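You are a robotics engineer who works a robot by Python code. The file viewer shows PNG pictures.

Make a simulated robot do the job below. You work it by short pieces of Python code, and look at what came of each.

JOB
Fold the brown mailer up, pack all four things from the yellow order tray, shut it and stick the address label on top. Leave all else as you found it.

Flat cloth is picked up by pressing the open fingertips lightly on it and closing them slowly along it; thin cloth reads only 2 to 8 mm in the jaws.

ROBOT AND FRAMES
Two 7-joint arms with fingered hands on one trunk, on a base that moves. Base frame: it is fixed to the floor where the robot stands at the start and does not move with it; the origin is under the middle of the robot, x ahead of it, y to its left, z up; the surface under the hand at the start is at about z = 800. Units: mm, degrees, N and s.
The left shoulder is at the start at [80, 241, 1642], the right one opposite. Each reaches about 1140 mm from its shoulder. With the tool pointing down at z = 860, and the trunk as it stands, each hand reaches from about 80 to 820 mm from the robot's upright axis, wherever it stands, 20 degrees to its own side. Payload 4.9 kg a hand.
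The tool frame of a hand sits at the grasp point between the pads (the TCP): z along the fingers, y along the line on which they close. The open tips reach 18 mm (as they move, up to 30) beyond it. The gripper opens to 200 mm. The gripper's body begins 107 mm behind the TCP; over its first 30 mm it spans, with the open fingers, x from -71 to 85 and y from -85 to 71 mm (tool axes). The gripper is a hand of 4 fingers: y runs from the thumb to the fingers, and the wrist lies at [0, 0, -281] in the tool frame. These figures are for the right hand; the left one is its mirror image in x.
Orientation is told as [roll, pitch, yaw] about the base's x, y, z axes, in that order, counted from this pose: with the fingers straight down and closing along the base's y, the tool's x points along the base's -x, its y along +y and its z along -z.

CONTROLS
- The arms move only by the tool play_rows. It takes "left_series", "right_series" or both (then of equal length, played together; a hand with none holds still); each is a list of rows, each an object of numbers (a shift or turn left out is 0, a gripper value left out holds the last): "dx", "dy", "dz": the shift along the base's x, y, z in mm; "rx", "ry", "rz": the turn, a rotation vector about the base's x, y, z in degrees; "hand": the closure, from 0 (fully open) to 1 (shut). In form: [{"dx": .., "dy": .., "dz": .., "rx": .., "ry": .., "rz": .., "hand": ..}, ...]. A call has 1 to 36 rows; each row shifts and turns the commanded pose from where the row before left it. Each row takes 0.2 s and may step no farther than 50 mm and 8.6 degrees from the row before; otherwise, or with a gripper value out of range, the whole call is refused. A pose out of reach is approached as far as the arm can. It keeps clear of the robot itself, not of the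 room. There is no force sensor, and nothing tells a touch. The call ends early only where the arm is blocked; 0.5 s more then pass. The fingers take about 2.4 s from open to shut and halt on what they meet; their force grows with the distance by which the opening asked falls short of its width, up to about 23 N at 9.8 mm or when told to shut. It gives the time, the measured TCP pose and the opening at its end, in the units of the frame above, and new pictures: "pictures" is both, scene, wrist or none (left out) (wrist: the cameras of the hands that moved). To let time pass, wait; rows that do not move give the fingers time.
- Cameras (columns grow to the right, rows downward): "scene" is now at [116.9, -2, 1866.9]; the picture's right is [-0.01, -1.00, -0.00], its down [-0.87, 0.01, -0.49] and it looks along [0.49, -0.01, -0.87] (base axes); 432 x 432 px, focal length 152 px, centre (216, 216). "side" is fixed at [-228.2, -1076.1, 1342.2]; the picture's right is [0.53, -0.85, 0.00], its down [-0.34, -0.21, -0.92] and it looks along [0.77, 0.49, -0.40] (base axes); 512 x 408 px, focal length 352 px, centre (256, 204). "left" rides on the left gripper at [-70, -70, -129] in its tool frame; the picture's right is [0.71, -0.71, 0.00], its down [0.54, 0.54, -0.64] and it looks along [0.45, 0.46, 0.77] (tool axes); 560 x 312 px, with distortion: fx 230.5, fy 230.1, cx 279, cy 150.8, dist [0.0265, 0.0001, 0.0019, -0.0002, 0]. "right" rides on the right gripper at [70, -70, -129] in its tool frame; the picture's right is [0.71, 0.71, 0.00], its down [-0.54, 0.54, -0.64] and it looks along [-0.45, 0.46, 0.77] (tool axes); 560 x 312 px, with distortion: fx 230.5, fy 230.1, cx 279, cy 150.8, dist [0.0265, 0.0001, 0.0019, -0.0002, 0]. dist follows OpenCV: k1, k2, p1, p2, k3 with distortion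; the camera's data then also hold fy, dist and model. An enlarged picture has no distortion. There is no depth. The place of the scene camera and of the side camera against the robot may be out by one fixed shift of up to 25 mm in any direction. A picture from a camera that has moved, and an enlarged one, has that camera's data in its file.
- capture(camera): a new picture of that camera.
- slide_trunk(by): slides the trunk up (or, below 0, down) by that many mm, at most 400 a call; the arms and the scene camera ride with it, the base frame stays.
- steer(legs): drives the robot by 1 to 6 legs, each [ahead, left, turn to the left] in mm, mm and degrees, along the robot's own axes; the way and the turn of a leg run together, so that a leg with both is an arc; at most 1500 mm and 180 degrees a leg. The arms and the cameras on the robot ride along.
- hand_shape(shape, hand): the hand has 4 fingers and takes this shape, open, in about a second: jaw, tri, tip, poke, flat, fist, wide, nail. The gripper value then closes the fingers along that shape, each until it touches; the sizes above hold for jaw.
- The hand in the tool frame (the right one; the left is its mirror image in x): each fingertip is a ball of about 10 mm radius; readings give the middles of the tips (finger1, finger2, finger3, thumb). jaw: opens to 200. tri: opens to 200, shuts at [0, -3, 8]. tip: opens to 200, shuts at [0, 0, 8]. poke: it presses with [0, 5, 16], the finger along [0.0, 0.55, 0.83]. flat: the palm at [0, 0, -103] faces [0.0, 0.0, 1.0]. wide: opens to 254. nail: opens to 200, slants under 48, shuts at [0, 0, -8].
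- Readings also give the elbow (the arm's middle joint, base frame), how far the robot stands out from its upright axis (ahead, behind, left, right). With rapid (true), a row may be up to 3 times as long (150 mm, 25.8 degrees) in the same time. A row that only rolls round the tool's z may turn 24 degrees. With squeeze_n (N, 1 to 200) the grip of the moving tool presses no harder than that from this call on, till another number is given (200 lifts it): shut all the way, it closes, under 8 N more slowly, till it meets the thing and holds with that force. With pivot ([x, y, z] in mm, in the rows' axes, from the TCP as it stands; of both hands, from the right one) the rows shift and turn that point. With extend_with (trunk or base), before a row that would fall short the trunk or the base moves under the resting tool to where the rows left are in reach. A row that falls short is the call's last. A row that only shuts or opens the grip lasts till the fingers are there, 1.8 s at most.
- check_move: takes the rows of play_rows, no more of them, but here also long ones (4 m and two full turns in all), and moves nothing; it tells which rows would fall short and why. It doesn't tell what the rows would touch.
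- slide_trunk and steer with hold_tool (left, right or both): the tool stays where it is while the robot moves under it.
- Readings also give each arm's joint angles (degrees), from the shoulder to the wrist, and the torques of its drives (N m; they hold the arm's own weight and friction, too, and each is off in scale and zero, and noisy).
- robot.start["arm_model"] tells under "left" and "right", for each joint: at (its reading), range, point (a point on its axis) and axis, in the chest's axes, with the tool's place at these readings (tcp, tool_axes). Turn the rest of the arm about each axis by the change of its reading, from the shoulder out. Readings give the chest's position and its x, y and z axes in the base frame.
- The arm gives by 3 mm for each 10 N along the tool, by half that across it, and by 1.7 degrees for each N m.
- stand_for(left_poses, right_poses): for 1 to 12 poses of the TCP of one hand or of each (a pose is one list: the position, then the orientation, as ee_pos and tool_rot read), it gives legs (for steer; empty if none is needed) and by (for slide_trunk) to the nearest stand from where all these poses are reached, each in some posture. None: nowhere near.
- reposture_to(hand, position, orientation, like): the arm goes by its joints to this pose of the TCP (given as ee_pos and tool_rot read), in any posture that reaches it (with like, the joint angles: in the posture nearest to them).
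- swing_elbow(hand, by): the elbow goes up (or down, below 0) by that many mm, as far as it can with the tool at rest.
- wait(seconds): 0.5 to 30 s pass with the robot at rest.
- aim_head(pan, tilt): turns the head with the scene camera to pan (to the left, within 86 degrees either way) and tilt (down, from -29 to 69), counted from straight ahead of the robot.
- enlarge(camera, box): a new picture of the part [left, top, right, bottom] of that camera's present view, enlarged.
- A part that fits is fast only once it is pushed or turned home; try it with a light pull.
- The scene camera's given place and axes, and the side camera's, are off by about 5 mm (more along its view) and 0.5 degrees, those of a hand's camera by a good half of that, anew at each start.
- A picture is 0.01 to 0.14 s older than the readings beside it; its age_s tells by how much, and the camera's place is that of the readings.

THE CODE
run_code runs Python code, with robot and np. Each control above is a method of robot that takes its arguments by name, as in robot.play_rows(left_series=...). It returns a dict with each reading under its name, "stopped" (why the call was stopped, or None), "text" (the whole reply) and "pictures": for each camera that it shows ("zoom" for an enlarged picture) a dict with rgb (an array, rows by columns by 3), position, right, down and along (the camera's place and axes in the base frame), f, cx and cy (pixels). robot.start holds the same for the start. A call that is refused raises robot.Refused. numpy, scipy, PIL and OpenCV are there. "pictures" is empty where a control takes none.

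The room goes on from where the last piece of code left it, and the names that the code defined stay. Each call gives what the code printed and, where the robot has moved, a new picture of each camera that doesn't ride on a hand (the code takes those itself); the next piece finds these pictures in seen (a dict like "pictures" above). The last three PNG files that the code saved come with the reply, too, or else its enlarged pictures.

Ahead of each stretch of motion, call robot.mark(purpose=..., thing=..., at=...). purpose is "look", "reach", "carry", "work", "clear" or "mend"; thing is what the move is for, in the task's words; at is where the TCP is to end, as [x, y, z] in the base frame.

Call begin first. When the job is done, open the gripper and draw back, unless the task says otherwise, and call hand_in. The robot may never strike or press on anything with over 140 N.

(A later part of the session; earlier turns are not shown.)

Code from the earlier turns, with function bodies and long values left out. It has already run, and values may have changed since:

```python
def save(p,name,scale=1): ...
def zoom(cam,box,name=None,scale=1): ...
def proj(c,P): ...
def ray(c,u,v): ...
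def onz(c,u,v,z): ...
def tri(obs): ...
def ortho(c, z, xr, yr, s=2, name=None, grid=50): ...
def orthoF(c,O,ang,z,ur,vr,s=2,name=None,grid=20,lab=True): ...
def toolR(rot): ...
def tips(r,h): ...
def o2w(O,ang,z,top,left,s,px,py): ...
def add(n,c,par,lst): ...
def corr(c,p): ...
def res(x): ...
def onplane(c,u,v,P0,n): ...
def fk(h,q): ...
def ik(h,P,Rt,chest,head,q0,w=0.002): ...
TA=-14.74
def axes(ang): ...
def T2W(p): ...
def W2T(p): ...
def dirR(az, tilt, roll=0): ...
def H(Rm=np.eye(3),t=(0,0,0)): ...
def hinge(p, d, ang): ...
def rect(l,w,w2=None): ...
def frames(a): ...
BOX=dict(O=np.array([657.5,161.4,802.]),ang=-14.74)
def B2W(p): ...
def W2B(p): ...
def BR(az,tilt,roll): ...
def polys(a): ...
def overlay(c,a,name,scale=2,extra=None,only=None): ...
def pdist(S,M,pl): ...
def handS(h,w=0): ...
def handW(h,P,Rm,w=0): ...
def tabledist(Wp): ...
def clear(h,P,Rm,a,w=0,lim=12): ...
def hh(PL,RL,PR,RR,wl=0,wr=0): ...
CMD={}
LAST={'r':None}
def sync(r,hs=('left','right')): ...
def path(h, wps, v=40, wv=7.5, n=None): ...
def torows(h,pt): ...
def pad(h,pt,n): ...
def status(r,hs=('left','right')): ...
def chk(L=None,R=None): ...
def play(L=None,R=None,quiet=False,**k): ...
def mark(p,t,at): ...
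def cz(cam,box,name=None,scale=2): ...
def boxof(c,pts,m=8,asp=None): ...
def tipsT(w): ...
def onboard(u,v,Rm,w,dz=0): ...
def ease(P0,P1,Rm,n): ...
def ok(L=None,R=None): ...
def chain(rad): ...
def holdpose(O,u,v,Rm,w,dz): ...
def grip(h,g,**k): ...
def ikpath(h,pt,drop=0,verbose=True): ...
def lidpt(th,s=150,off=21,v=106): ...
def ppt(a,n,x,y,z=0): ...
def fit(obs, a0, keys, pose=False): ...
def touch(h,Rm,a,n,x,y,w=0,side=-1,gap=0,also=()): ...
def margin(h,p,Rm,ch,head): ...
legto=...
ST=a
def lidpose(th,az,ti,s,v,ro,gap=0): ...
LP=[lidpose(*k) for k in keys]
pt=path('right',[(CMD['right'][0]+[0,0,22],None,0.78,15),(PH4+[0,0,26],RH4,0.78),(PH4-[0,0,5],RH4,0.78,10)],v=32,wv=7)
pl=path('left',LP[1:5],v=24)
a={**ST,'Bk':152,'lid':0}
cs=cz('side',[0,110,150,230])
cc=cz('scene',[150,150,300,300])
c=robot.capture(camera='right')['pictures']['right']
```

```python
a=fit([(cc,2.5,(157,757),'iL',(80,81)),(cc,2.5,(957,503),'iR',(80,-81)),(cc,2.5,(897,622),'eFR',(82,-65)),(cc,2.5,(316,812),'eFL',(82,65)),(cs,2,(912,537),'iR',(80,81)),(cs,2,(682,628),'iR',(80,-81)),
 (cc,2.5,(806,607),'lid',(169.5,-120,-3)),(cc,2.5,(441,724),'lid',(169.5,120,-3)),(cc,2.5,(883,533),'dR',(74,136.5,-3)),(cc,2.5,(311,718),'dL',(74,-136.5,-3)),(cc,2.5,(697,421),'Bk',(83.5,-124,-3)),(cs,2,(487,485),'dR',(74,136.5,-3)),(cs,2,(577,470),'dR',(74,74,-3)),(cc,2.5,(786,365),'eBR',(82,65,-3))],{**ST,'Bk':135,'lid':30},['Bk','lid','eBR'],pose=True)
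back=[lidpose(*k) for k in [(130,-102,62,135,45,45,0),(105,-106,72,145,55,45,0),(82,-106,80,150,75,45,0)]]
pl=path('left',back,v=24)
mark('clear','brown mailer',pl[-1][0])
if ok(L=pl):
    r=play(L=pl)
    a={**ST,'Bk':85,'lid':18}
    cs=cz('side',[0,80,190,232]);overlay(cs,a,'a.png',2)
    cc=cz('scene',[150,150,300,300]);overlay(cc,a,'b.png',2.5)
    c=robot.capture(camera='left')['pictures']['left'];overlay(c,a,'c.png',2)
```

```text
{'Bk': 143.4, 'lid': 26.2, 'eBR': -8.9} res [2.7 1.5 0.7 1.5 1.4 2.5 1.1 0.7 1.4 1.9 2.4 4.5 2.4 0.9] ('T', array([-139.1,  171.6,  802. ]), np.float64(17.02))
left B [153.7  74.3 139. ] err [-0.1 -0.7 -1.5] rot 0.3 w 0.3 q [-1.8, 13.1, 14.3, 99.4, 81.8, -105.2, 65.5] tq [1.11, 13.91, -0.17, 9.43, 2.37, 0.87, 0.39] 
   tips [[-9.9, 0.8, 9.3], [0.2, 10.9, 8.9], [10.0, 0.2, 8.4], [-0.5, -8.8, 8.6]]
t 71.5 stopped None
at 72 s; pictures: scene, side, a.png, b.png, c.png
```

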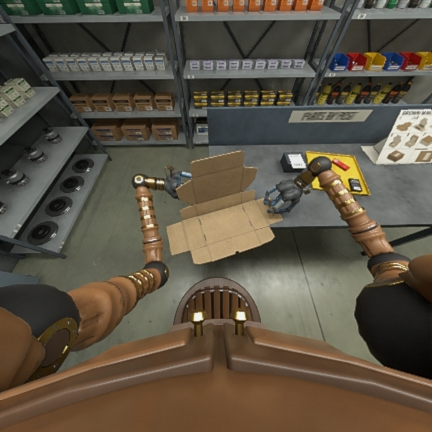

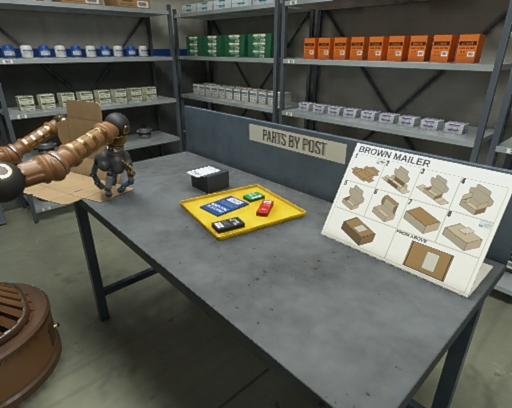

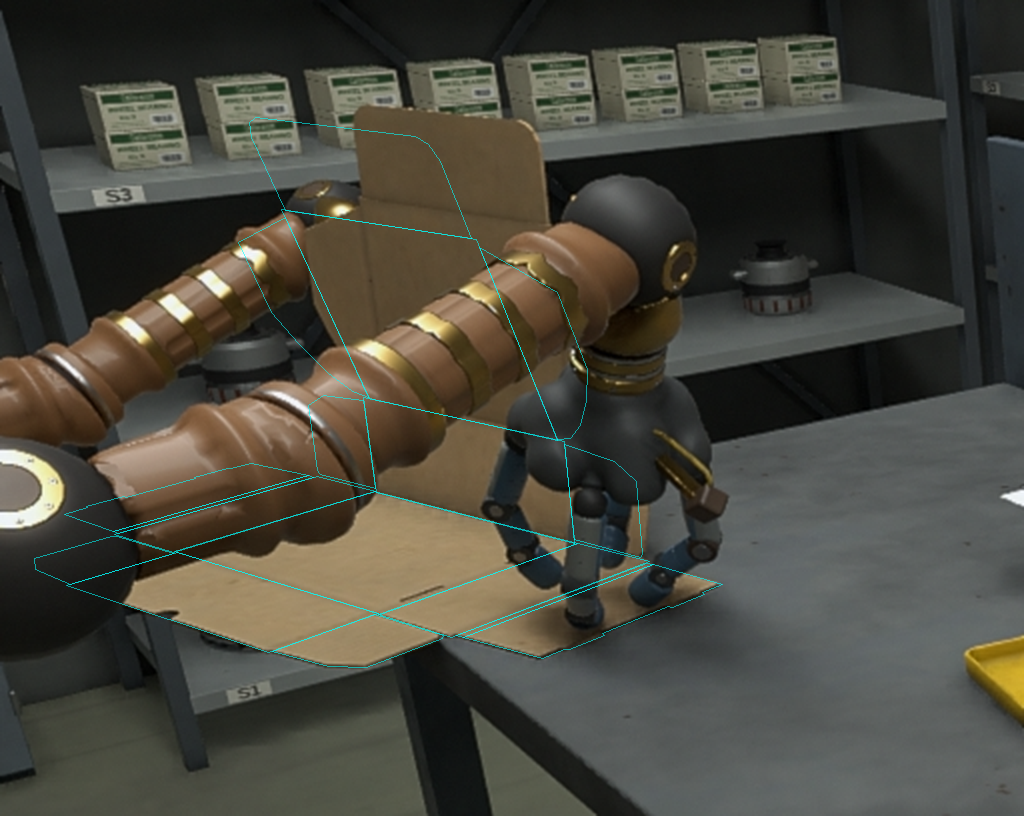

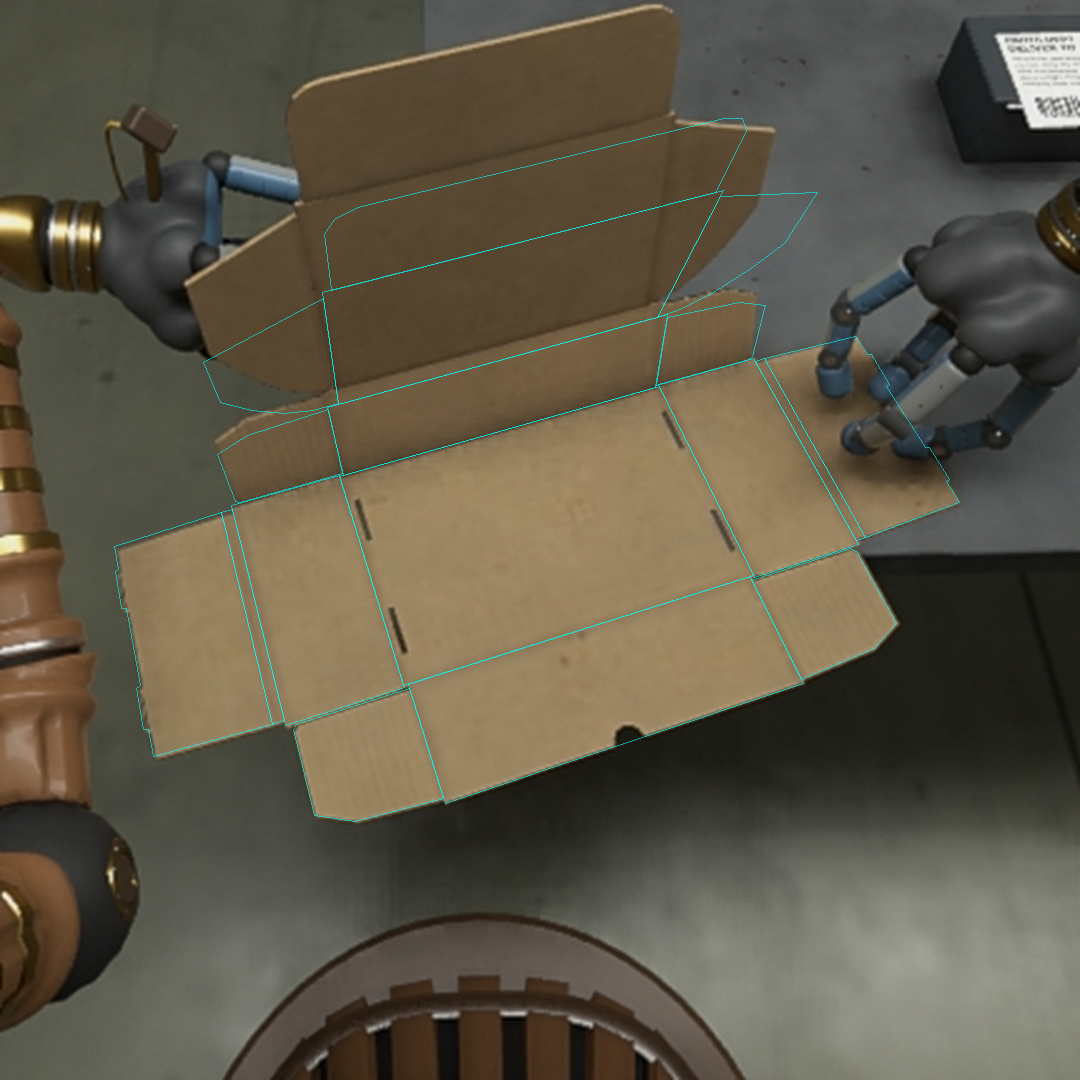

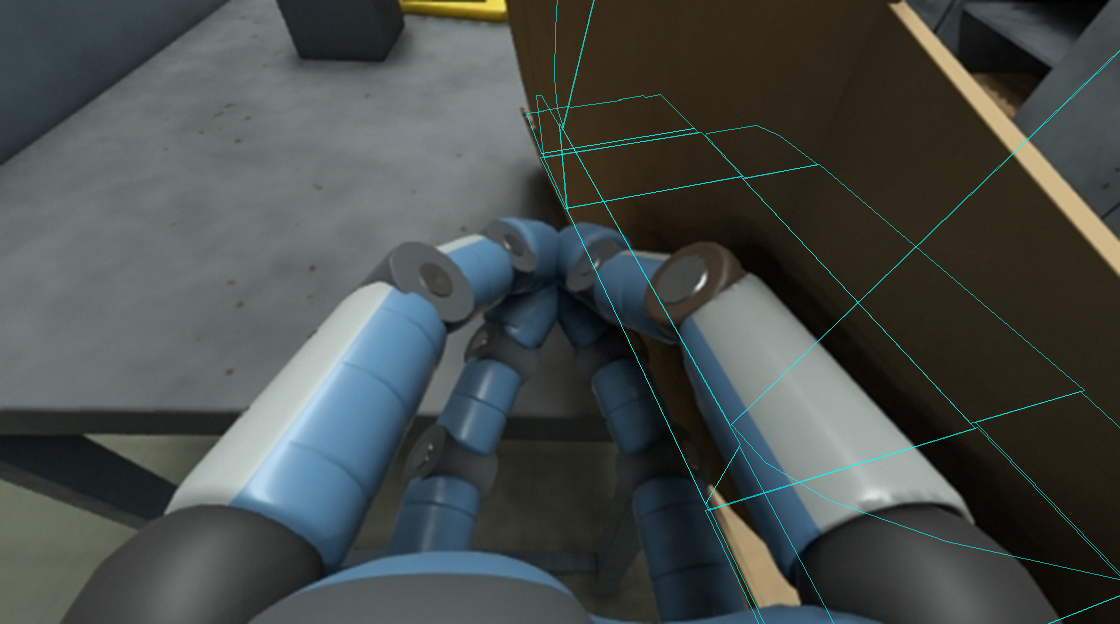

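```python
a=fit([(cc,2.5,(672,115),'lid',(169.5,-120)),(cc,2.5,(298,206),'lid',(169.5,120)),(cc,2.5,(772,130),'dR',(74,136.5)),(cc,2.5,(186,287),'dL',(74,-136.5)),(cc,2.5,(654,303),'Bk',(83.5,-120)),(cc,2.5,(333,390),'Bk',(83.5,120)),(cs,2,(360,200),'lid',(169.5,120)),(cs,2,(306,230),'dL',(74,-136.5))],{**ST,'Bk':76,'lid':10},['Bk','lid','dL'])
back=[lidpose(*k) for k in [(66,-104,82,152,100,35,0),(52,-102,82,155,150,20,2)]]
pl=path('left',back+[(B2W((215,235,85)),BR(-96,80,-96+5))],v=20)
mark('clear','brown mailer',pl[-1][0])
if ok(L=pl):
    r=play(L=pl)
    a={**ST,'Bk':60,'lid':10}
    cs=cz('side',[0,80,190,232]);overlay(cs,a,'a.png',2)
    cc=cz('scene',[150,130,300,280]);overlay(cc,a,'b.png',2.5)
```

```text
{'Bk': 73.4, 'lid': 12.2, 'dL': 5.5} res [3.3 2.7 2.9 1.9 4.2 1.2 3.3 2. ] 
left B [215.4 234.6  83.3] err [ 0.4 -0.4 -1.7] rot 0.1 w 0.3 q [11.9, 14.3, 19.9, 90.4, 79.9, -112.9, 15.7] tq [1.09, 14.94, -0.01, 9.55, 2.39, 0.56, 0.34] 
   tips [[-9.9, 0.8, 9.3], [0.2, 10.9, 8.9], [10.0, 0.2, 8.4], [-0.5, -8.8, 8.6]]
t 74.2 stopped None
at 74 s; pictures: scene, side, a.png, b.png
```

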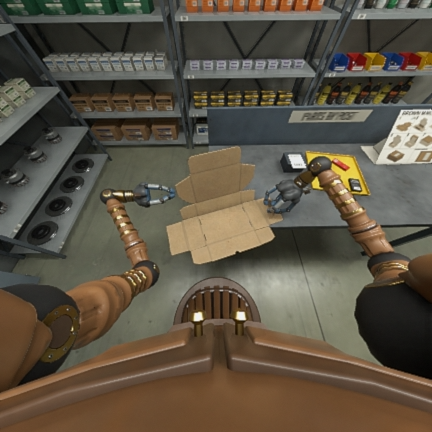

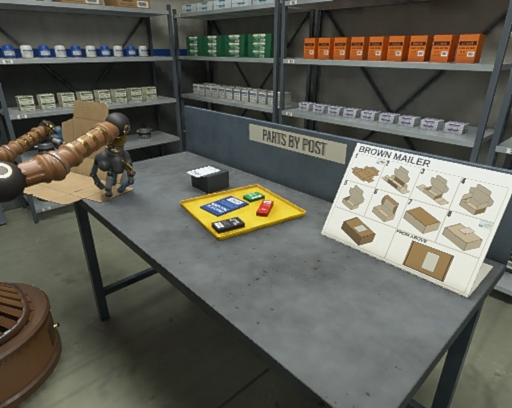

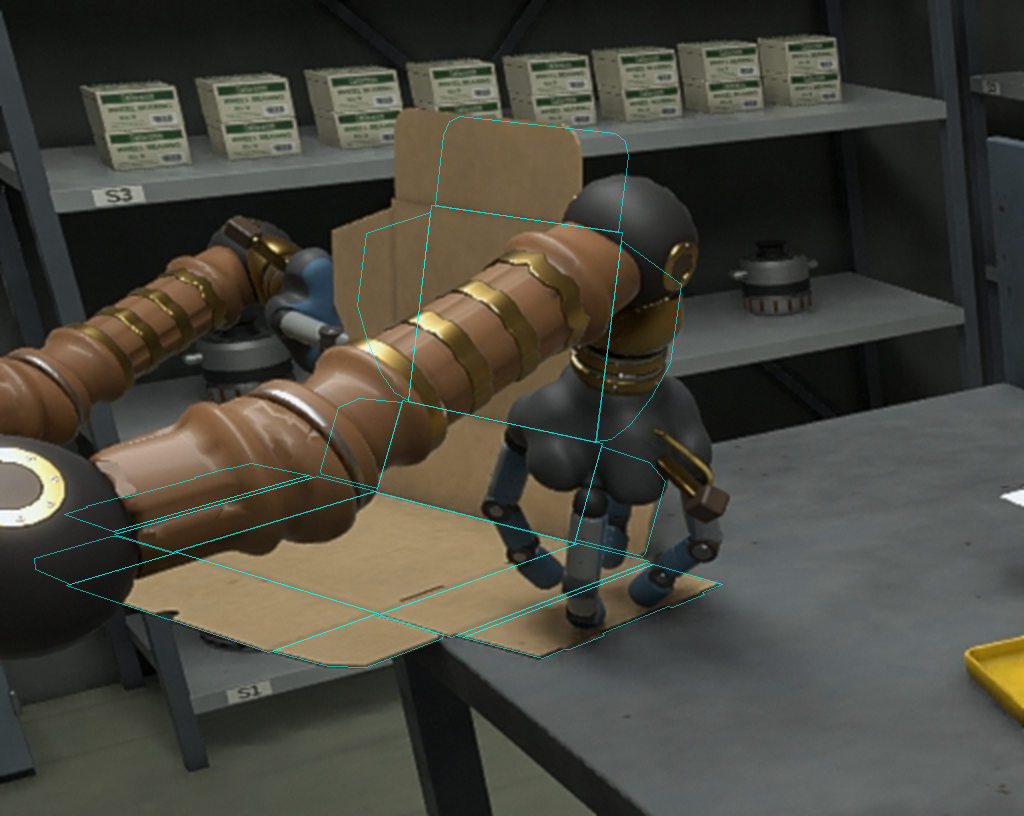

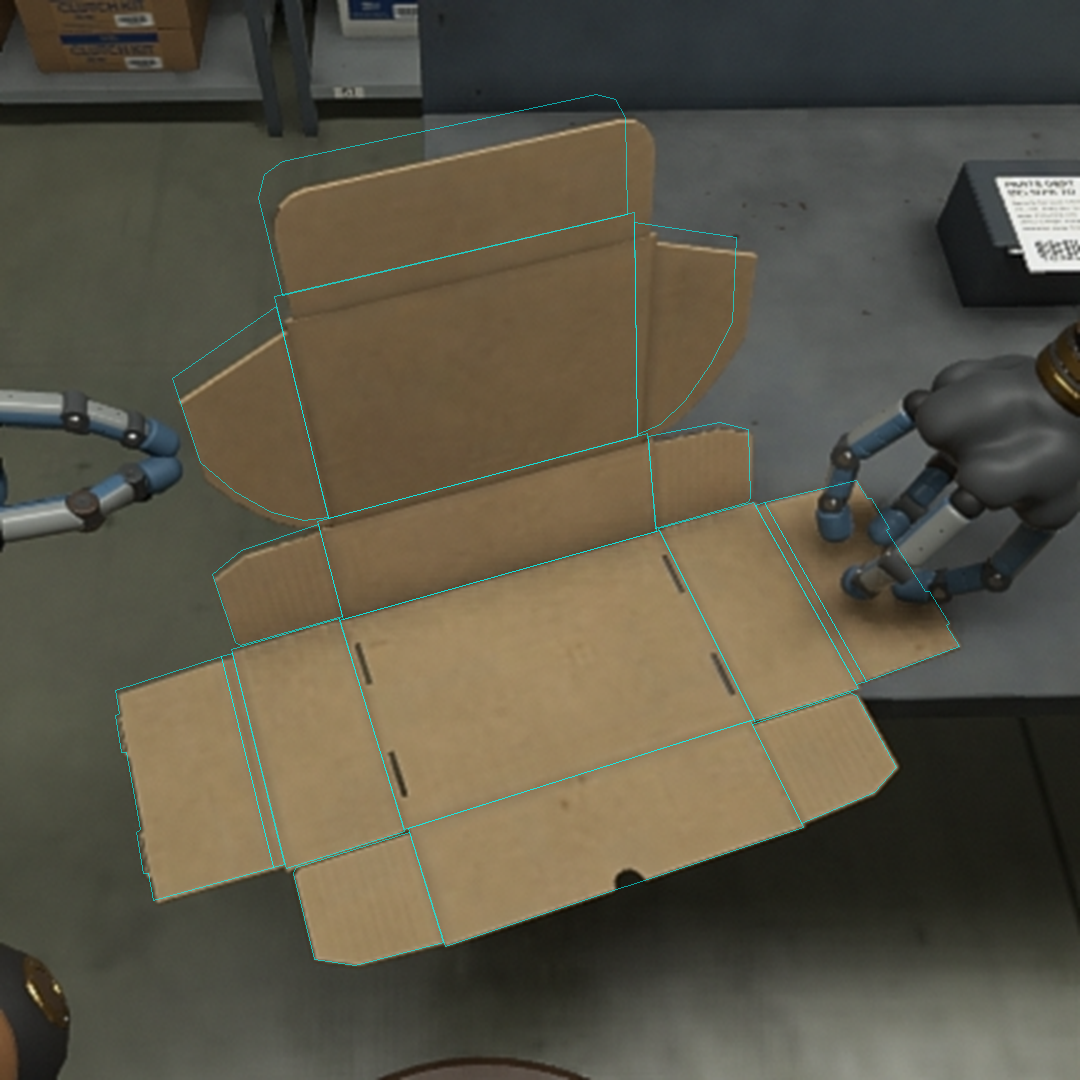

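```python
a=fit([(cc,2.5,(655,234),'lid',(169.5,-120)),(cc,2.5,(286,321),'lid',(169.5,120)),(cc,2.5,(755,256),'dR',(74,136.5)),(cc,2.5,(181,403),'dL',(74,-136.5)),(cc,2.5,(642,441),'Bk',(83.5,-120)),(cc,2.5,(328,526),'Bk',(83.5,120)),(cs,2,(393,200),'lid',(169.5,120)),(cs,2,(333,231),'dL',(74,-136.5))],{**ST,'Bk':66,'lid':10},['Bk','lid','dL'])
ST=a
c=robot.capture(camera='left')['pictures']['left'];overlay(c,a,'c.png',2)
c2=robot.capture(camera='right')['pictures']['right'];overlay(c2,a,'b.png',2)
```

```text
{'Bk': 65.2, 'lid': 14.2, 'dL': 6.2} res [1.2 1.2 1.7 1.6 0.9 2.6 1.3 1. ]
at 74 s; pictures: c.png, b.png
```

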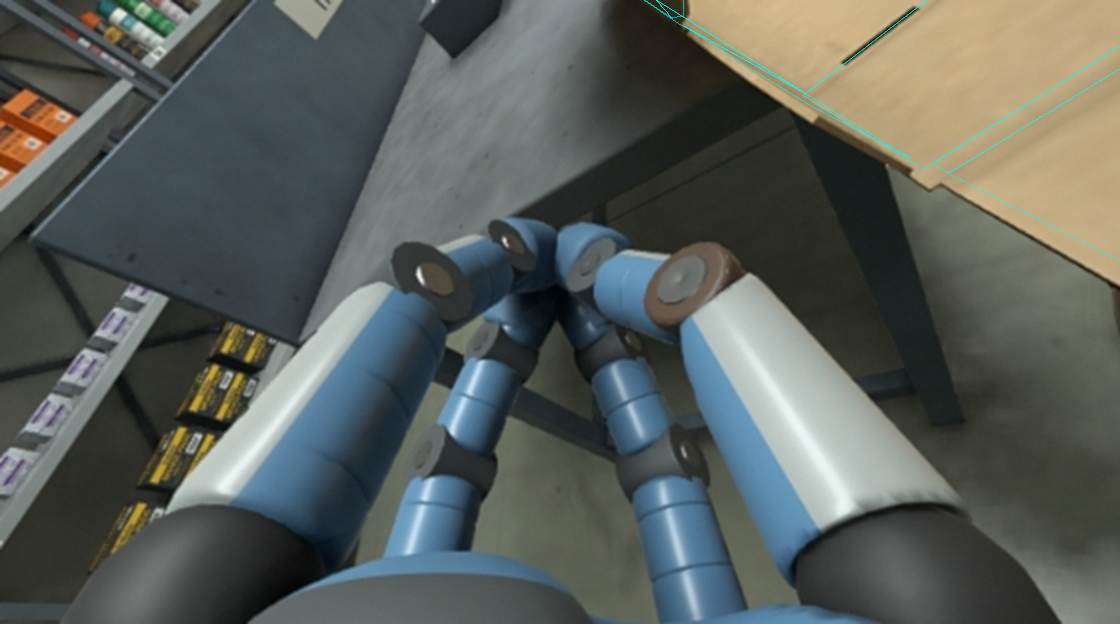

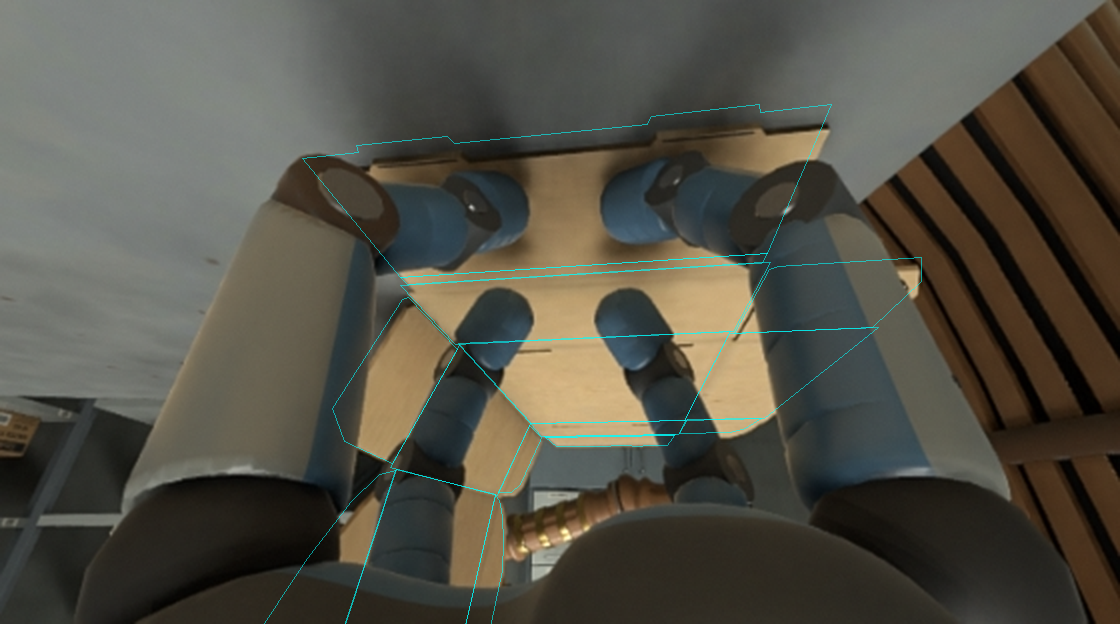

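```python
RH3=BR(85,22,40);PH3=B2W((45,-45,0))+holdpose(np.zeros(3),0,0,RH3,20,0)
print(clear('right',PH3,RH3,{**ST,'F':140},20,lim=30))
tests=[('right',PH3,RH3)]
for p,az,ti in [((-144,40,-74),-58,78),((-160,40,25),-55,70),((-55,40,50),-45,45),((-125,190,35),-60,55),((-25,100,45),-100,55),((130,190,35),-105,62),((0,270,-50),-80,80),((0,160,150),-90,65),((0,60,110),-90,25),((0,125,50),-60,15)]:
    tests.append(('left',B2W(p),BR(az,ti,az-45)))
for stand,hd,z in [((-629,226),0,1430),((-629,226),0,1500),((-700,130),10,1430),((-730,110),12,1430),((-730,110),12,1480)]:
    ch=T2W((stand[0],stand[1],z))+axes(TA+hd)@np.array([6,0,0]);print(stand,hd,z,[margin(h,p,Rm,ch,TA+hd) for h,p,Rm in tests])
```

```text
base/tip:2 base/fing:15 F/fing:4 Bk/tip:16 Bk/fing:8 lid/fing:15 lid/palm:20 dR/fing:27 dR/palm:25 eBR/fing:24 eFR/fing:28 table/0:5
(-629, 226) 0 1430 [1, 25, 23, 19, 13, 30, 25, 39, 22, 6, 16]
(-629, 226) 0 1500 [3, 29, 30, 29, 17, 36, 28, 25, 31, 23, 26]
(-700, 130) 10 1430 [14, 36, 26, 24, 23, 32, 21, 10, 12, 1, -3]
(-730, 110) 12 1430 [19, 40, 30, 27, 26, 38, 19, 22, 26, 2, 15]
(-730, 110) 12 1480 [25, 43, 35, 34, 33, 39, 26, 21, 28, 2, 20]
at 74 s; pictures: none, as the robot has not moved
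```

```python
pl=path('left',[(B2W((130,262,90)),BR(-85,78,-85-15)),(B2W((-110,262,85)),BR(-62,76,-62-45))],v=42)
pt=path('right',[(CMD['right'][0]+[0,0,28],None,0.9)],v=14)
for p,q,g in pl: print(W2B(p).round(0),clear('left',p,q,ST,lim=12))
mark('reach','brown mailer',B2W((-144,40,-74)))
if ok(L=pl,R=pt):
    r=play(L=pl,R=pt)
    r=robot.slide_trunk(by=150,hold_tool='both');LAST['r']=r;status(r)
    r=robot.steer(legs=[legto(-730,110,12)],hold_tool='both');LAST['r']=r;status(r);sync(r)
    print(W2T([*r['robot x, y, heading'][:2],0]),r['robot x, y, heading'],r['chest position'])
    cc=cz('scene',[160,150,280,270]);overlay(cc,ST,'b.png',2.5)
```

```text
[189. 247.  87.] 
[160. 257.  89.] 
[129. 262.  90.] 
[ 94. 263.  90.] 
[ 58. 264.  90.] 
[ 20. 265.  89.] 
[-21. 265.  89.] 
[-64. 264.  87.] 
[-110.  262.   85.] 
left B [-110.5  261.4   82.3] err [-0.5 -0.6 -2.7] rot 0.4 w 0.3 q [11.0, -55.0, 18.3, 141.0, 90.5, -67.3, -41.7] tq [1.23, -7.96, 2.7, 10.25, 2.5, 0.32, 0.32] 
   tips [[-9.9, 0.8, 9.3], [0.2, 10.9, 8.9], [10.0, 0.2, 8.4], [-0.5, -8.8, 8.6]]
right B [   1.  -263.5   53.1] err [-0.5  0.6  1.6] rot 0.3 w 19.3 q [-104.8, -50.3, 96.0, 108.6, 76.3, -98.3, -113.6] tq [-1.81, -25.36, 8.94, 7.63, 1.25, 0.34, -0.19] 
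   tips [[19.2, 0.0, 7.9], [-0.1, 19.8, 8.0], [-18.6, -0.3, 8.0], [0.1, -19.4, 7.5]]
t 77.3 stopped None
left B [-110.4  261.2   81.8] err [-0.4 -0.8 -3.2] rot 0.4 w 0.3 q [11.3, -50.0, 14.7, 122.5, 92.9, -66.3, -56.6] tq [1.21, -7.82, 2.64, 9.84, 2.26, 0.1, 0.39] 
   tips [[-9.9, 0.8, 9.3], [0.2, 10.9, 8.9], [10.0, 0.2, 8.4], [-0.5, -8.8, 8.6]]
right B [   0.6 -264.3   51.5] err [-0.9 -0.3 -0. ] rot 0.4 w 19.3 q [-102.5, -44.0, 88.1, 98.8, 68.0, -90.3, -123.4] tq [-0.55, -23.78, 8.1, 9.71, 1.26, 0.06, -0.14] 
   tips [[19.2, 0.0, 7.9], [-0.1, 19.8, 8.0], [-18.6, -0.3, 8.0], [0.1, -19.4, 7.5]]
t 79.6 stopped None
left B [-108.9  259.3   82.4] err [ 1.1 -2.7 -2.6] rot 0.6 w 0.3 q [-0.8, -24.6, 23.7, 111.6, 85.5, -78.3, -43.0] tq [1.34, 0.4, 3.01, 10.68, 2.48, 0.46, 0.39] 
   tips [[-9.9, 0.8, 9.3], [0.2, 10.9, 8.9], [10.0, 0.2, 8.4], [-0.5, -8.8, 8.6]]
right B [  -0.9 -266.5   50.8] err [-2.4 -2.4 -0.7] rot 0.4 w 19.3 q [-105.1, -43.9, 92.6, 94.3, 67.0, -86.9, -115.6] tq [-1.33, -23.72, 8.0, 9.38, 1.17, 0.4, -0.13] 
   tips [[19.2, 0.0, 7.9], [-0.1, 19.8, 8.0], [-18.6, -0.3, 8.0], [0.1, -19.4, 7.5]]
t 83.2 stopped None
[-727.46731314  110.54622703    0.        ] [-17.9, 453.4, -3.0] [-17.3, 454.8, 1424.4]
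at 83 s; pictures: scene, side, b.png
```

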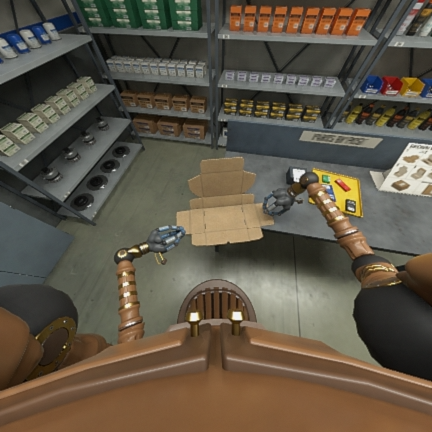

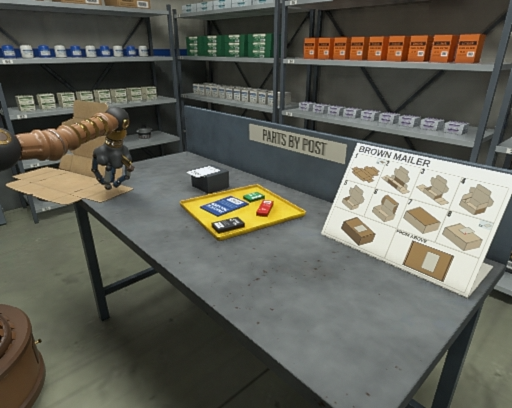

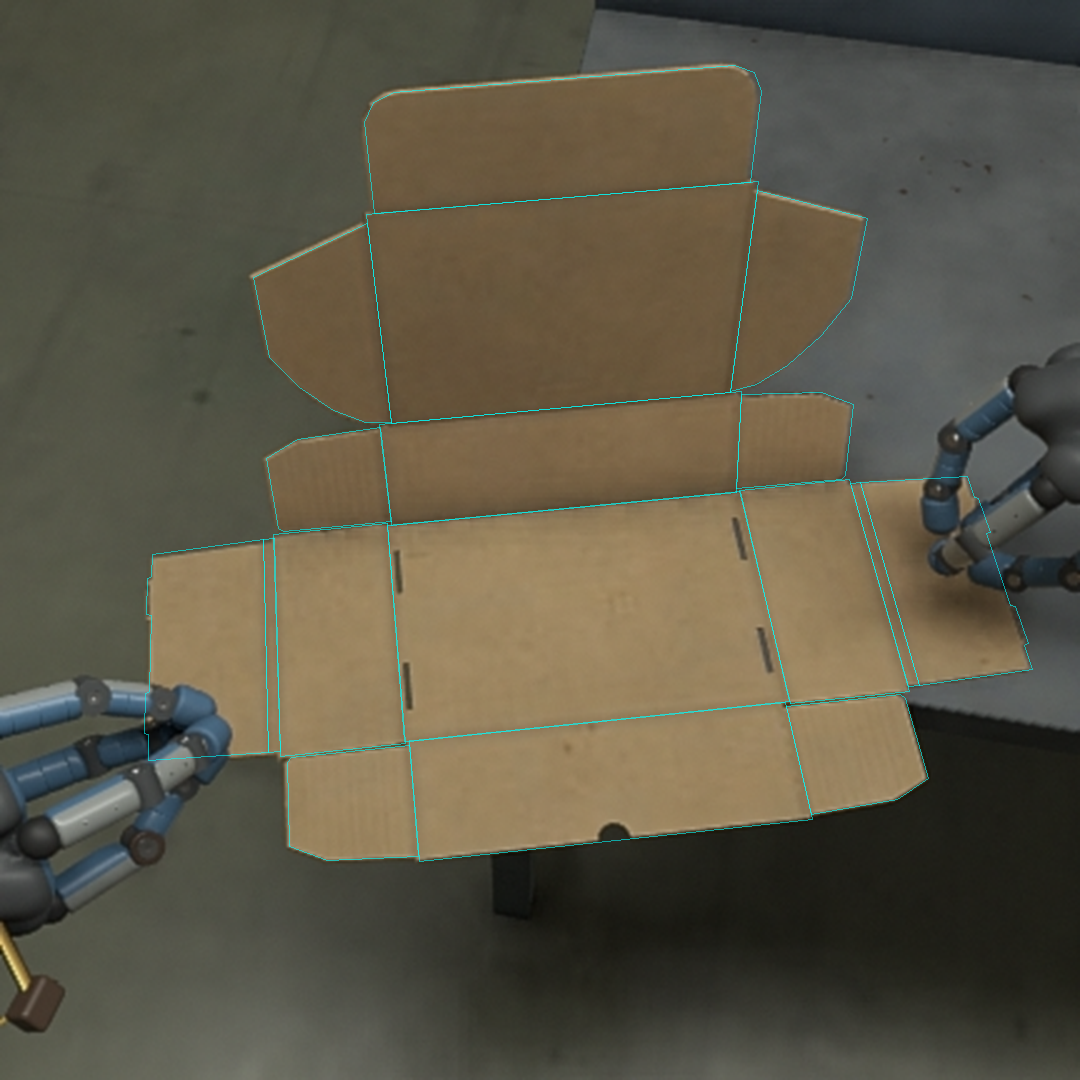

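```python
def fpose(th,az,ti,s=58,v=30,gap=0):
    Rm=BR(az,ti,az-45);a={**ST,'F':th}
    return touch('left',Rm,a,'F',s,-v,also=('eFL',),gap=gap),Rm
fk_=[(0,-45,80,56,30,8),(30,-45,78,56,30,0),(60,-45,72,58,30,0),(90,-42,62,60,30,0),(115,-40,54,62,30,0),(139,-40,48,64,30,0)]
FP=[fpose(*k) for k in fk_]
RH3=BR(88,22,43);PH3=B2W((47,-48,0))+holdpose(np.zeros(3),0,0,RH3,20,0)
for k,(p,Rm) in zip(fk_,FP):
    a={**ST,'F':k[0]};print(k[0],W2B(p).round(),clear('left',p,Rm,a,lim=10),'|',clear('right',PH3,RH3,a,20,lim=15),hh(p,Rm,PH3,RH3,0,20).round())
pt=path('right',[(B2W((22,-150,52)),RH3),(PH3+[0,0,20],RH3),(PH3-[0,0,4],RH3,None,10)],v=26)
pl=path('left',[(B2W((-205,220,55)),BR(-52,78,-97)),(B2W((-235,130,-30)),FP[0][1]),(B2W((-200,65,-85)),FP[0][1]),FP[0]],v=36)
for p,q,g in pl: print(W2B(p).round(0),clear('left',p,q,ST,lim=12))
for p,q,g in pt: print(W2B(p).round(0),clear('right',p,q,ST,20,lim=12))
print(ok(L=pl+FP[1:],R=pt))
```

```text
0 [-142.   30.  -79.] F/fing:8 | base/tip:2 Bk/tip:14 Bk/fing:3 table/0:5 176.0
30 [-163.   30.  -22.] F/fing:0 | base/tip:2 Bk/tip:14 Bk/fing:3 table/0:5 163.0
60 [-149.   30.   29.] F/tip:9 F/fing:0 | base/tip:2 Bk/tip:14 Bk/fing:3 table/0:5 131.0
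90 [-112.   30.   58.] F/tip:1 F/fing:0 | base/tip:2 Bk/tip:14 Bk/fing:3 table/0:5 90.0
115 [-81.  30.  64.] F/tip:0 F/fing:7 | base/tip:2 Bk/tip:14 Bk/fing:3 table/0:5 61.0
139 [-53.  30.  58.] F/tip:0 F/fing:7 | base/tip:2 F/fing:10 Bk/tip:14 Bk/fing:3 table/0:5 40.0
[-150.  250.   77.] 
[-184.  236.   67.] 
[-205.  220.   55.] 
[-217.  198.   36.] 
[-227.  172.   10.] 
[-234.  144.  -17.] 
[-234.  118.  -41.] 
[-221.   92.  -69.] 
[-202.   67.  -85.] 
[-177.   47.  -84.] 
[-142.   30.  -79.] F/fing:8 eFL/fing:10
[   4. -242.   51.] 
[   8. -218.   52.] 
[  13. -194.   52.] 
[  18. -170.   52.] 
[  23. -145.   52.] 
[  29. -116.   51.] 
[ 37. -84.  50.] 
[ 43. -57.  48.] 
[ 47. -40.  46.] 
[ 47. -38.  42.] Bk/fing:11
[ 47. -38.  33.] base/tip:10 Bk/fing:7
[ 47. -38.  21.] base/tip:-2 base/fing:11 Bk/fing:2 table/0:1
Traceback (most recent call last):
  File "code51", line 14, in <module>
    print(ok(L=pl+FP[1:],R=pt))
          ~~^^^^^^^^^^^^^^^^^^
  File "code20", line 15, in ok
    if L: kw['left_series']=torows('left',pad('left',L,n))
                            ~~~~~~^^^^^^^^^^^^^^^^^^^^^^^^
  File "code14", line 107, in torows
    for p,q,g in pt:
        ^^^^^
ValueError: not enough values to unpack (expected 3, got 2)
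at 83 s; pictures: none, as the robot has not moved
```

```python
PH3=PH3+axes(BOX['ang'])@np.array([-2,0,0])
pt=path('right',[(B2W((22,-150,52)),RH3),(PH3+[0,0,20],RH3),(PH3-[0,0,4],RH3,None,10)],v=26)
if ok(L=pl+[(p,q,None) for p,q in FP[1:]],R=pt):
    mark('reach','brown mailer',FP[0][0])
    r=play(L=pl,R=pt)
    err=np.array(r['right_ee_pos'])-CMD['right'][0]
    if not r['stopped'] and err[2]>2.5:
        mark('work','brown mailer',FP[-1][0])
        r=play(L=path('left',FP[1:5],v=20))
    a={**ST,'F':115}
    cs=cz('side',[0,80,190,232]);overlay(cs,a,'a.png',2)
    cc=cz('scene',[160,150,280,270]);overlay(cc,a,'b.png',2.5)
    c=robot.capture(camera='left')['pictures']['left'];overlay(c,a,'c.png',2)
```

```text
left hand would fall short: row 16 (row 16: joint 1, 5 at its end (1 is at the shoulder); short by 30.0 mm and 6.0 degrees; another posture of the arm reaches the last pose; with extend_with the robot looks for a place from which the rows are in reach)
right hand would fall short: row 1, 2, 3, 4, 5, 6, 7, 8, 9, 10, 11, 12, 13, 14, 15, 16 (row 1: joint 1 at its end (1 is at the shoulder); short by 8.0 mm and 0.0 degrees; another posture of the arm reaches the last pose; with extend_with the robot looks for a place from which the rows are in reach)
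left fingertips at the last pose, as now bent (
at 83 s; pictures: scene, side
```

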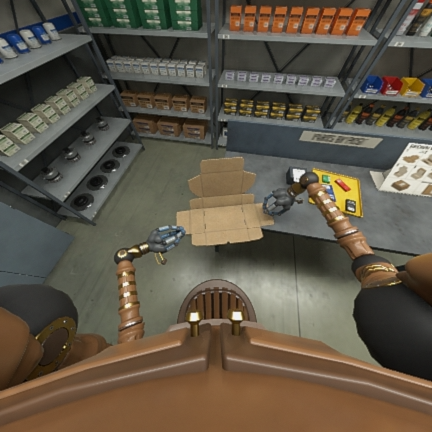

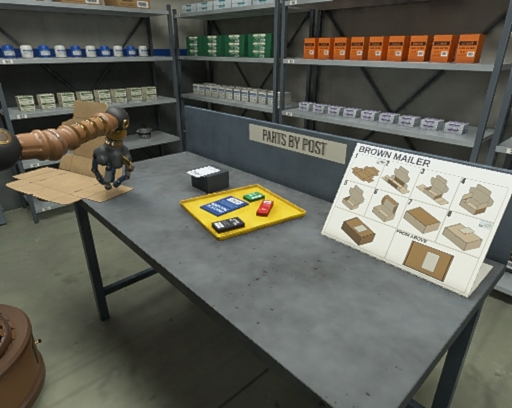

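```python
def rep(L=None,R=None):
    n=max(len(L or []),len(R or []));kw={}
    for h,s in(('left',L),('right',R)):
        if s:
            s=[(x[0],x[1],None) for x in s]
            if len(s)>36: s=[s[i] for i in np.unique(np.linspace(0,len(s)-1,36).round().astype(int))]
            kw[h+'_series']=torows(h,pad(h,s,min(n,36)))
    t=robot.check_move(**kw)['text'];return t.split('\n')[0][:230]
for u,v,az,ti in [(0,-190,25,42),(-40,-190,25,42),(-60,-150,15,45),(-20,-120,15,48),(-90,-200,20,45)]:
    pt=path('right',[(B2W((u,v,62)),BR(az,ti,43)),(B2W((35,-70,55)),BR(45,26,43)),(PH3+[0,0,20],RH3),(PH3-[0,0,4],RH3,None,10)],v=30)
    print(u,v,az,ti,len(pt),rep(R=pt))
for azs in [(-45,-45,-45,-42,-40,-40),(-50,-52,-55,-55,-55,-55),(-55,-58,-62,-65,-65,-65)]:
    FP2=[fpose(k[0],az,*k[2:]) for k,az in zip(fk_,azs)]
    pl2=path('left',[(B2W((-205,220,55)),BR(-52,78,-97)),(B2W((-235,130,-30)),FP2[0][1]),(B2W((-200,65,-85)),FP2[0][1])]+FP2,v=30)
    print(azs,len(pl2),rep(L=pl2))
```

```text
0 -190 25 42 14 right hand would fall short: row 9, 10, 11, 12 (row 9: joint 1 at its end (1 is at the shoulder); short by 8.0 mm and 1.0 degrees; another posture of the arm reaches the last pose; with extend_with the robot looks for a place from
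-40 -190 25 42 15 right hand would fall short: row 10, 11, 12, 13 (row 10: joint 1 at its end (1 is at the shoulder); short by 11.0 mm and 2.0 degrees; another posture of the arm reaches the last pose; with extend_with the robot looks for a place f
-60 -150 15 45 15 every row is in reach
-20 -120 15 48 15 every row is in reach
-90 -200 20 45 17 every row is in reach
(-45, -45, -45, -42, -40, -40) 21 left hand would fall short: row 21 (row 21: joint 1, 5 at its end (1 is at the shoulder); short by 29.0 mm and 6.0 degrees; another posture of the arm reaches the last pose; with extend_with the robot looks for a place from which 
(-50, -52, -55, -55, -55, -55) 21 every row is in reach
(-55, -58, -62, -65, -65, -65) 21 every row is in reach
at 83 s; pictures: scene, side
```

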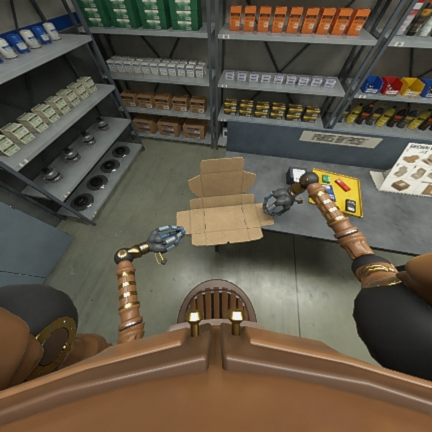

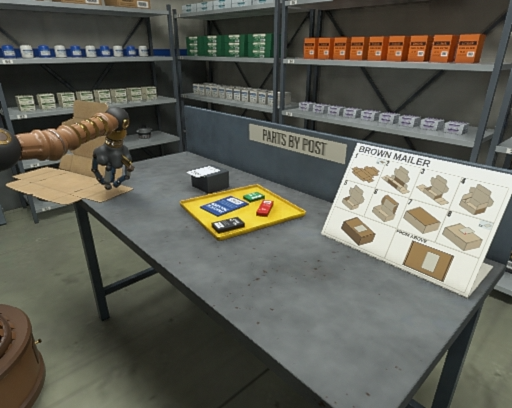

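```python
FP=[fpose(k[0],az,*k[2:]) for k,az in zip(fk_,(-50,-52,-55,-55,-55,-55))]
for k,(p,Rm) in zip(fk_,FP):
    a={**ST,'F':k[0]};print(k[0],W2B(p).round(),clear('left',p,Rm,a,lim=10),hh(p,Rm,PH3,RH3,0,20).round())
pl=path('left',[(B2W((-205,220,55)),BR(-52,78,-97)),(B2W((-240,130,-30)),FP[0][1]),(B2W((-203,65,-88)),FP[0][1]),FP[0]],v=30)
pt=path('right',[(B2W((-20,-120,62)),BR(15,48,43)),(B2W((35,-70,55)),BR(45,26,43)),(PH3+[0,0,20],RH3),(PH3-[0,0,4],RH3,None,10)],v=30)
print([clear('left',p,q,ST,lim=5) for p,q,g in pl],[clear('right',p,q,ST,20,lim=5) for p,q,g in pt])
if ok(L=pl,R=pt):
    mark('reach','brown mailer',FP[0][0])
    r=play(L=pl,R=pt)
    err=np.array(r['right_ee_pos'])-CMD['right'][0]
    pl=path('left',FP[1:5],v=20)
    if not r['stopped'] and err[2]>2.5 and ok(L=pl):
        mark('work','brown mailer',FP[-1][0])
        r=play(L=pl)
    a={**ST,'F':115}
    cs=cz('side',[0,80,190,232]);overlay(cs,a,'a.png',2)
    cc=cz('scene',[160,150,280,270]);overlay(cc,a,'b.png',2.5)
    c=robot.capture(camera='left')['pictures']['left'];overlay(c,a,'c.png',2)
```

```text
0 [-142.   30.  -82.] F/fing:8 eFL/fing:9 174.0
30 [-164.   30.  -24.] F/fing:0 162.0
60 [-156.   30.   25.] F/fing:0 134.0
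90 [-116.   30.   58.] F/tip:2 F/fing:0 89.0
115 [-81.  30.  64.] F/tip:0 F/fing:2 57.0
139 [-54.  30.  59.] F/tip:0 F/fing:3 36.0
['', '', '', '', '', '', '', '', '', '', '', '', '', ''] ['', '', '', '', '', '', '', '', '', '', '', '', '', '', 'base/tip:-2 Bk/fing:4 table/0:1']
left B [-140.6   31.5  -80.6] err [1.9 1.5 1.1] rot 0.3 w 0.3 q [7.7, -27.1, -14.6, 86.6, 105.7, -38.7, -80.6] tq [1.44, -1.13, -2.68, 9.53, 1.22, -0.52, 0.41] 
   tips [[-9.9, 0.8, 9.3], [0.2, 10.9, 8.9], [10.0, 0.2, 8.4], [-0.5, -8.8, 8.6]]
right B [ 46.9 -36.4  23.8] err [1.5 1.5 3.1] rot 0.6 w 20.9 q [-51.6, 27.1, 65.6, 91.9, -3.8, -109.0, -149.8] tq [-2.35, 16.26, -7.39, 7.84, 0.39, -0.39, -0.06] 
   tips [[19.2, 1.2, 6.9], [-0.1, 19.8, 8.0], [-18.6, -0.3, 8.0], [-0.5, -18.3, 6.5]]
t 88.0 stopped None
left B [-80.4  30.7  64.8] err [0.2 0.7 0.6] rot 0.4 w 0.3 q [3.5, -21.5, -17.7, 121.4, 29.1, -58.6, 0.2] tq [2.32, 3.51, -0.49, 11.87, 0.78, 1.66, 0.37] 
   tips [[-9.3, 0.3, 9.7], [0.3, 9.1, 9.1], [10.1, -0.3, 9.3], [0.0, -9.6, 8.3]]
t 90.5 stopped None
at 91 s; pictures: scene, side, a.png, b.png, c.png
```

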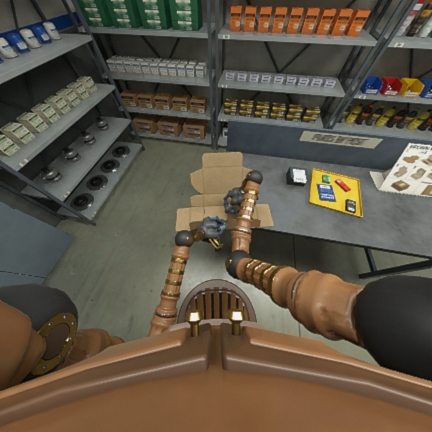

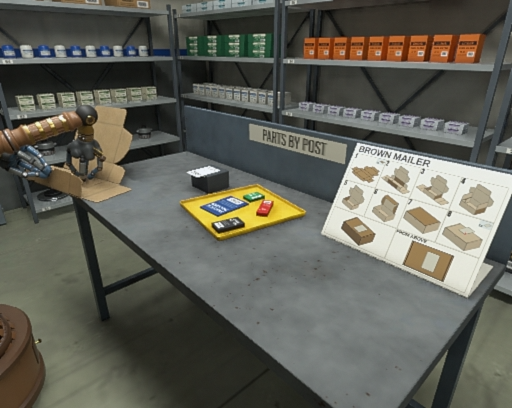

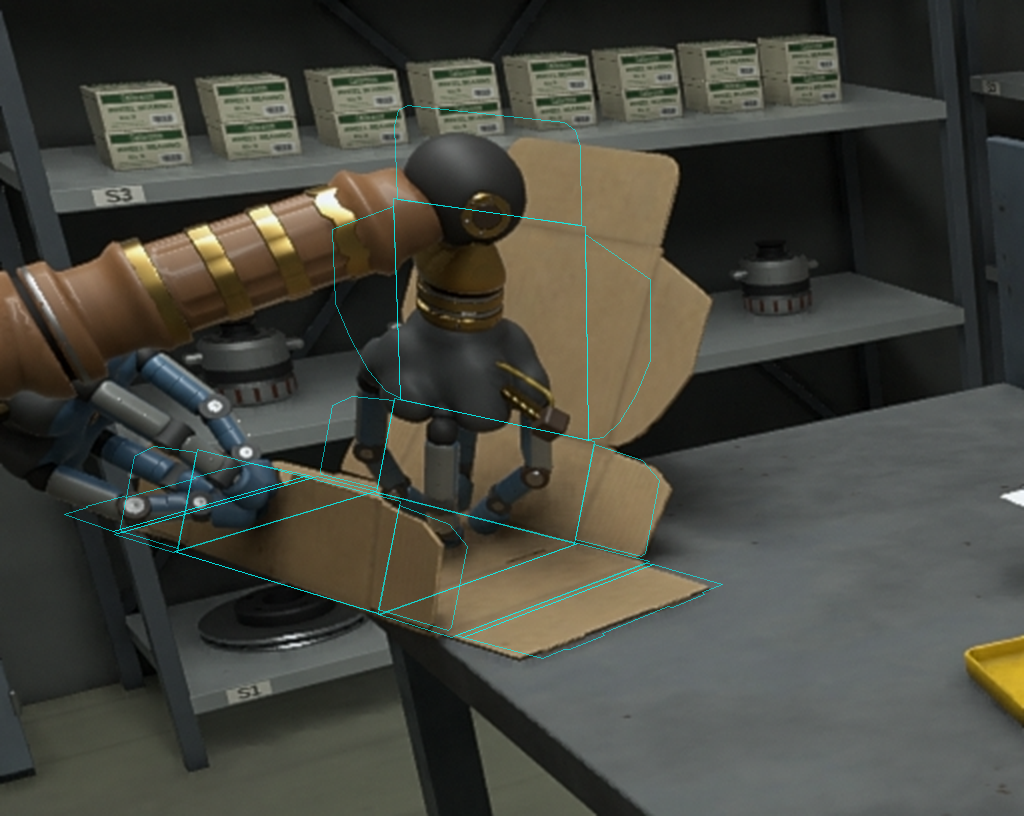

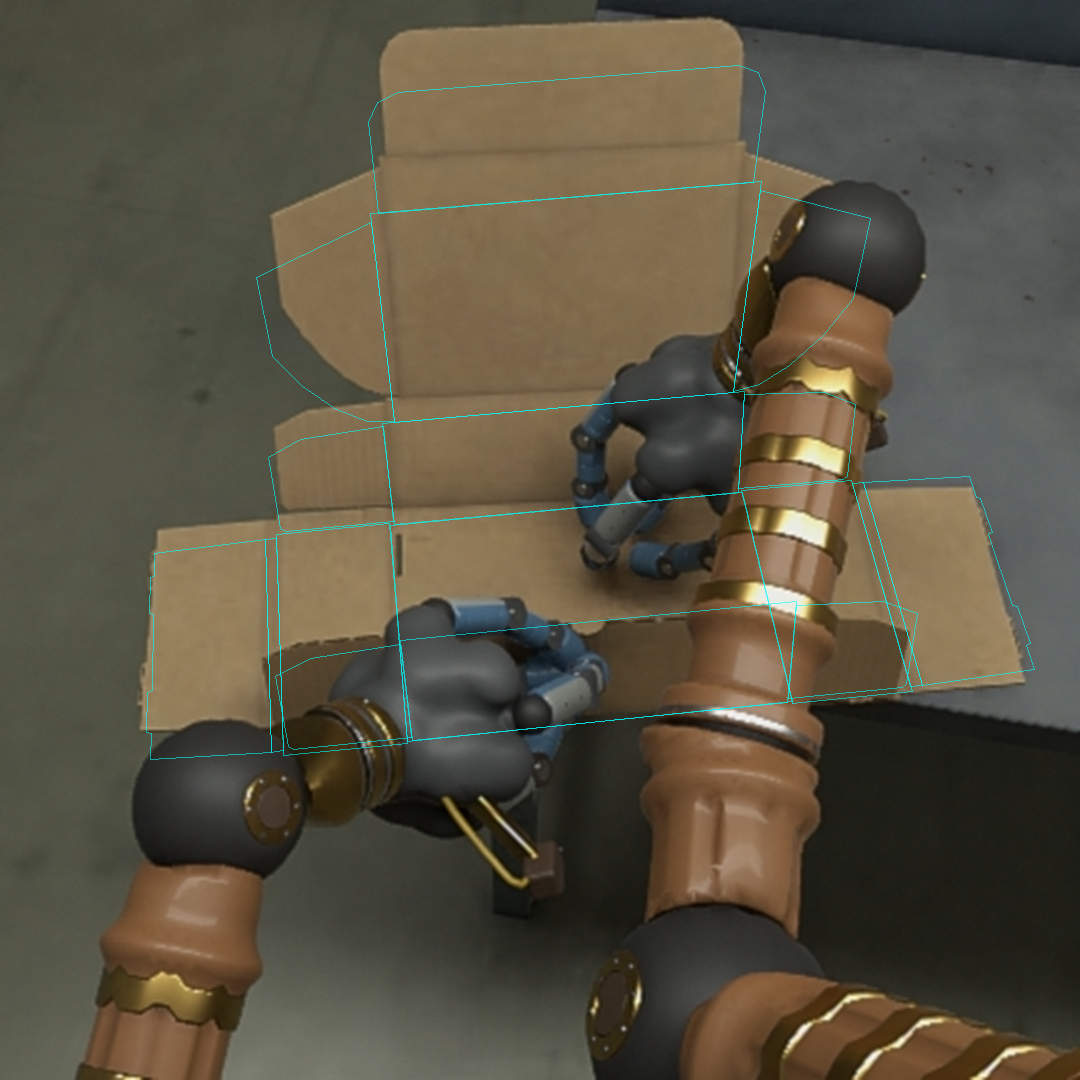

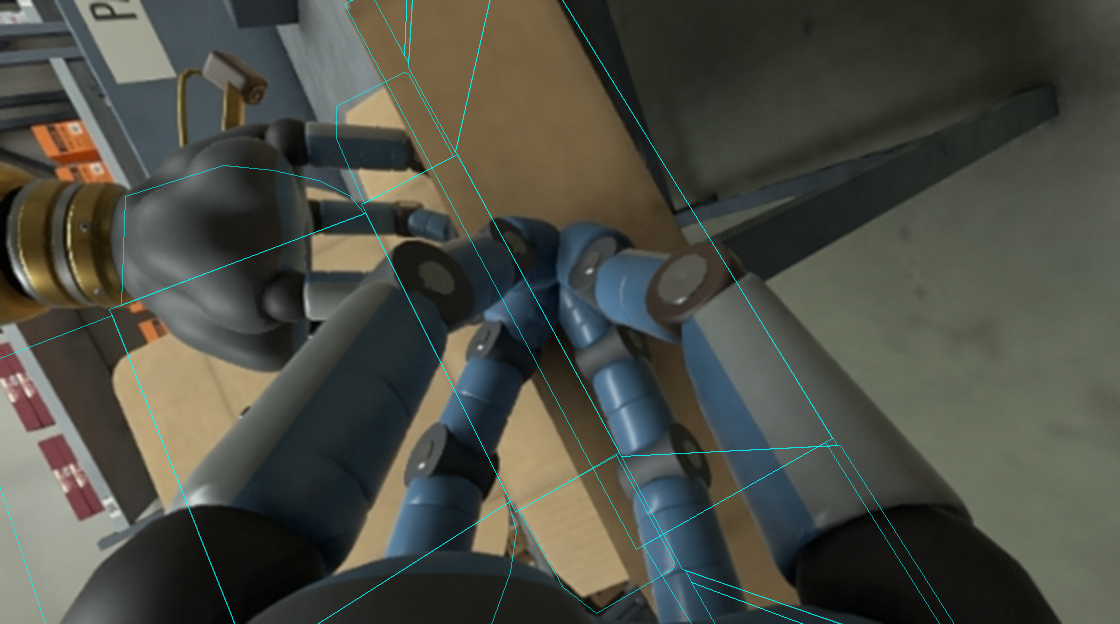

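```python
a=fit([(cc,2.5,(158,529),'iL',(80,-81)),(cc,2.5,(141,729),'iL',(80,81)),(cc,2.5,(968,487),'iR',(80,81)),(cc,2.5,(1024,683),'iR',(80,-81)),(cc,2.5,(399,555),'base',(46,124.3)),(cs,2,(712,588),'iR',(80,81)),(cs,2,(522,658),'iR',(80,-81)),
(cc,2.5,(744,141),'lid',(169.5,-120)),(cc,2.5,(380,157),'lid',(169.5,120)),(cc,2.5,(272,215),'dL',(74,-136.5)),(cc,2.5,(390,399),'Bk',(83.5,120)),(cs,2,(662,249),'lid',(169.5,-120)),(cs,2,(711,299),'dR',(74,136.5)),(cs,2,(671,489),'eBR',(82,65)),(cs,2,(441,546),'eFR',(82,-65)),(cc,2.5,(909,632),'eFR',(82,-65)),(cc,2.5,(265,657),'eFL',(82,65))],{**ST,'Bk':52,'F':108},['Bk','lid','F'],pose=True)
print(clear('right',np.array(r['right_ee_pos']),RH3,a,20,lim=30))
c2=robot.capture(camera='right')['pictures']['right'];overlay(c2,a,'b.png',2)
c3=cz('side',[55,130,135,194]);overlay(c3,a,'a.png',2)
```

```text
{'Bk': 51.2, 'lid': 11.0, 'F': 107.4} res [2.5 2.  2.4 0.5 0.6 0.9 1.8 0.8 1.5 2.1 4.5 1.5 1.4 1.4 1.5 2.1 3.9] ('T', array([-134.1,  178.3,  802. ]), np.float64(13.91))
base/tip:6 base/fing:19 Bk/tip:22 Bk/fing:18 table/0:9
at 91 s; pictures: b.png, a.png
```

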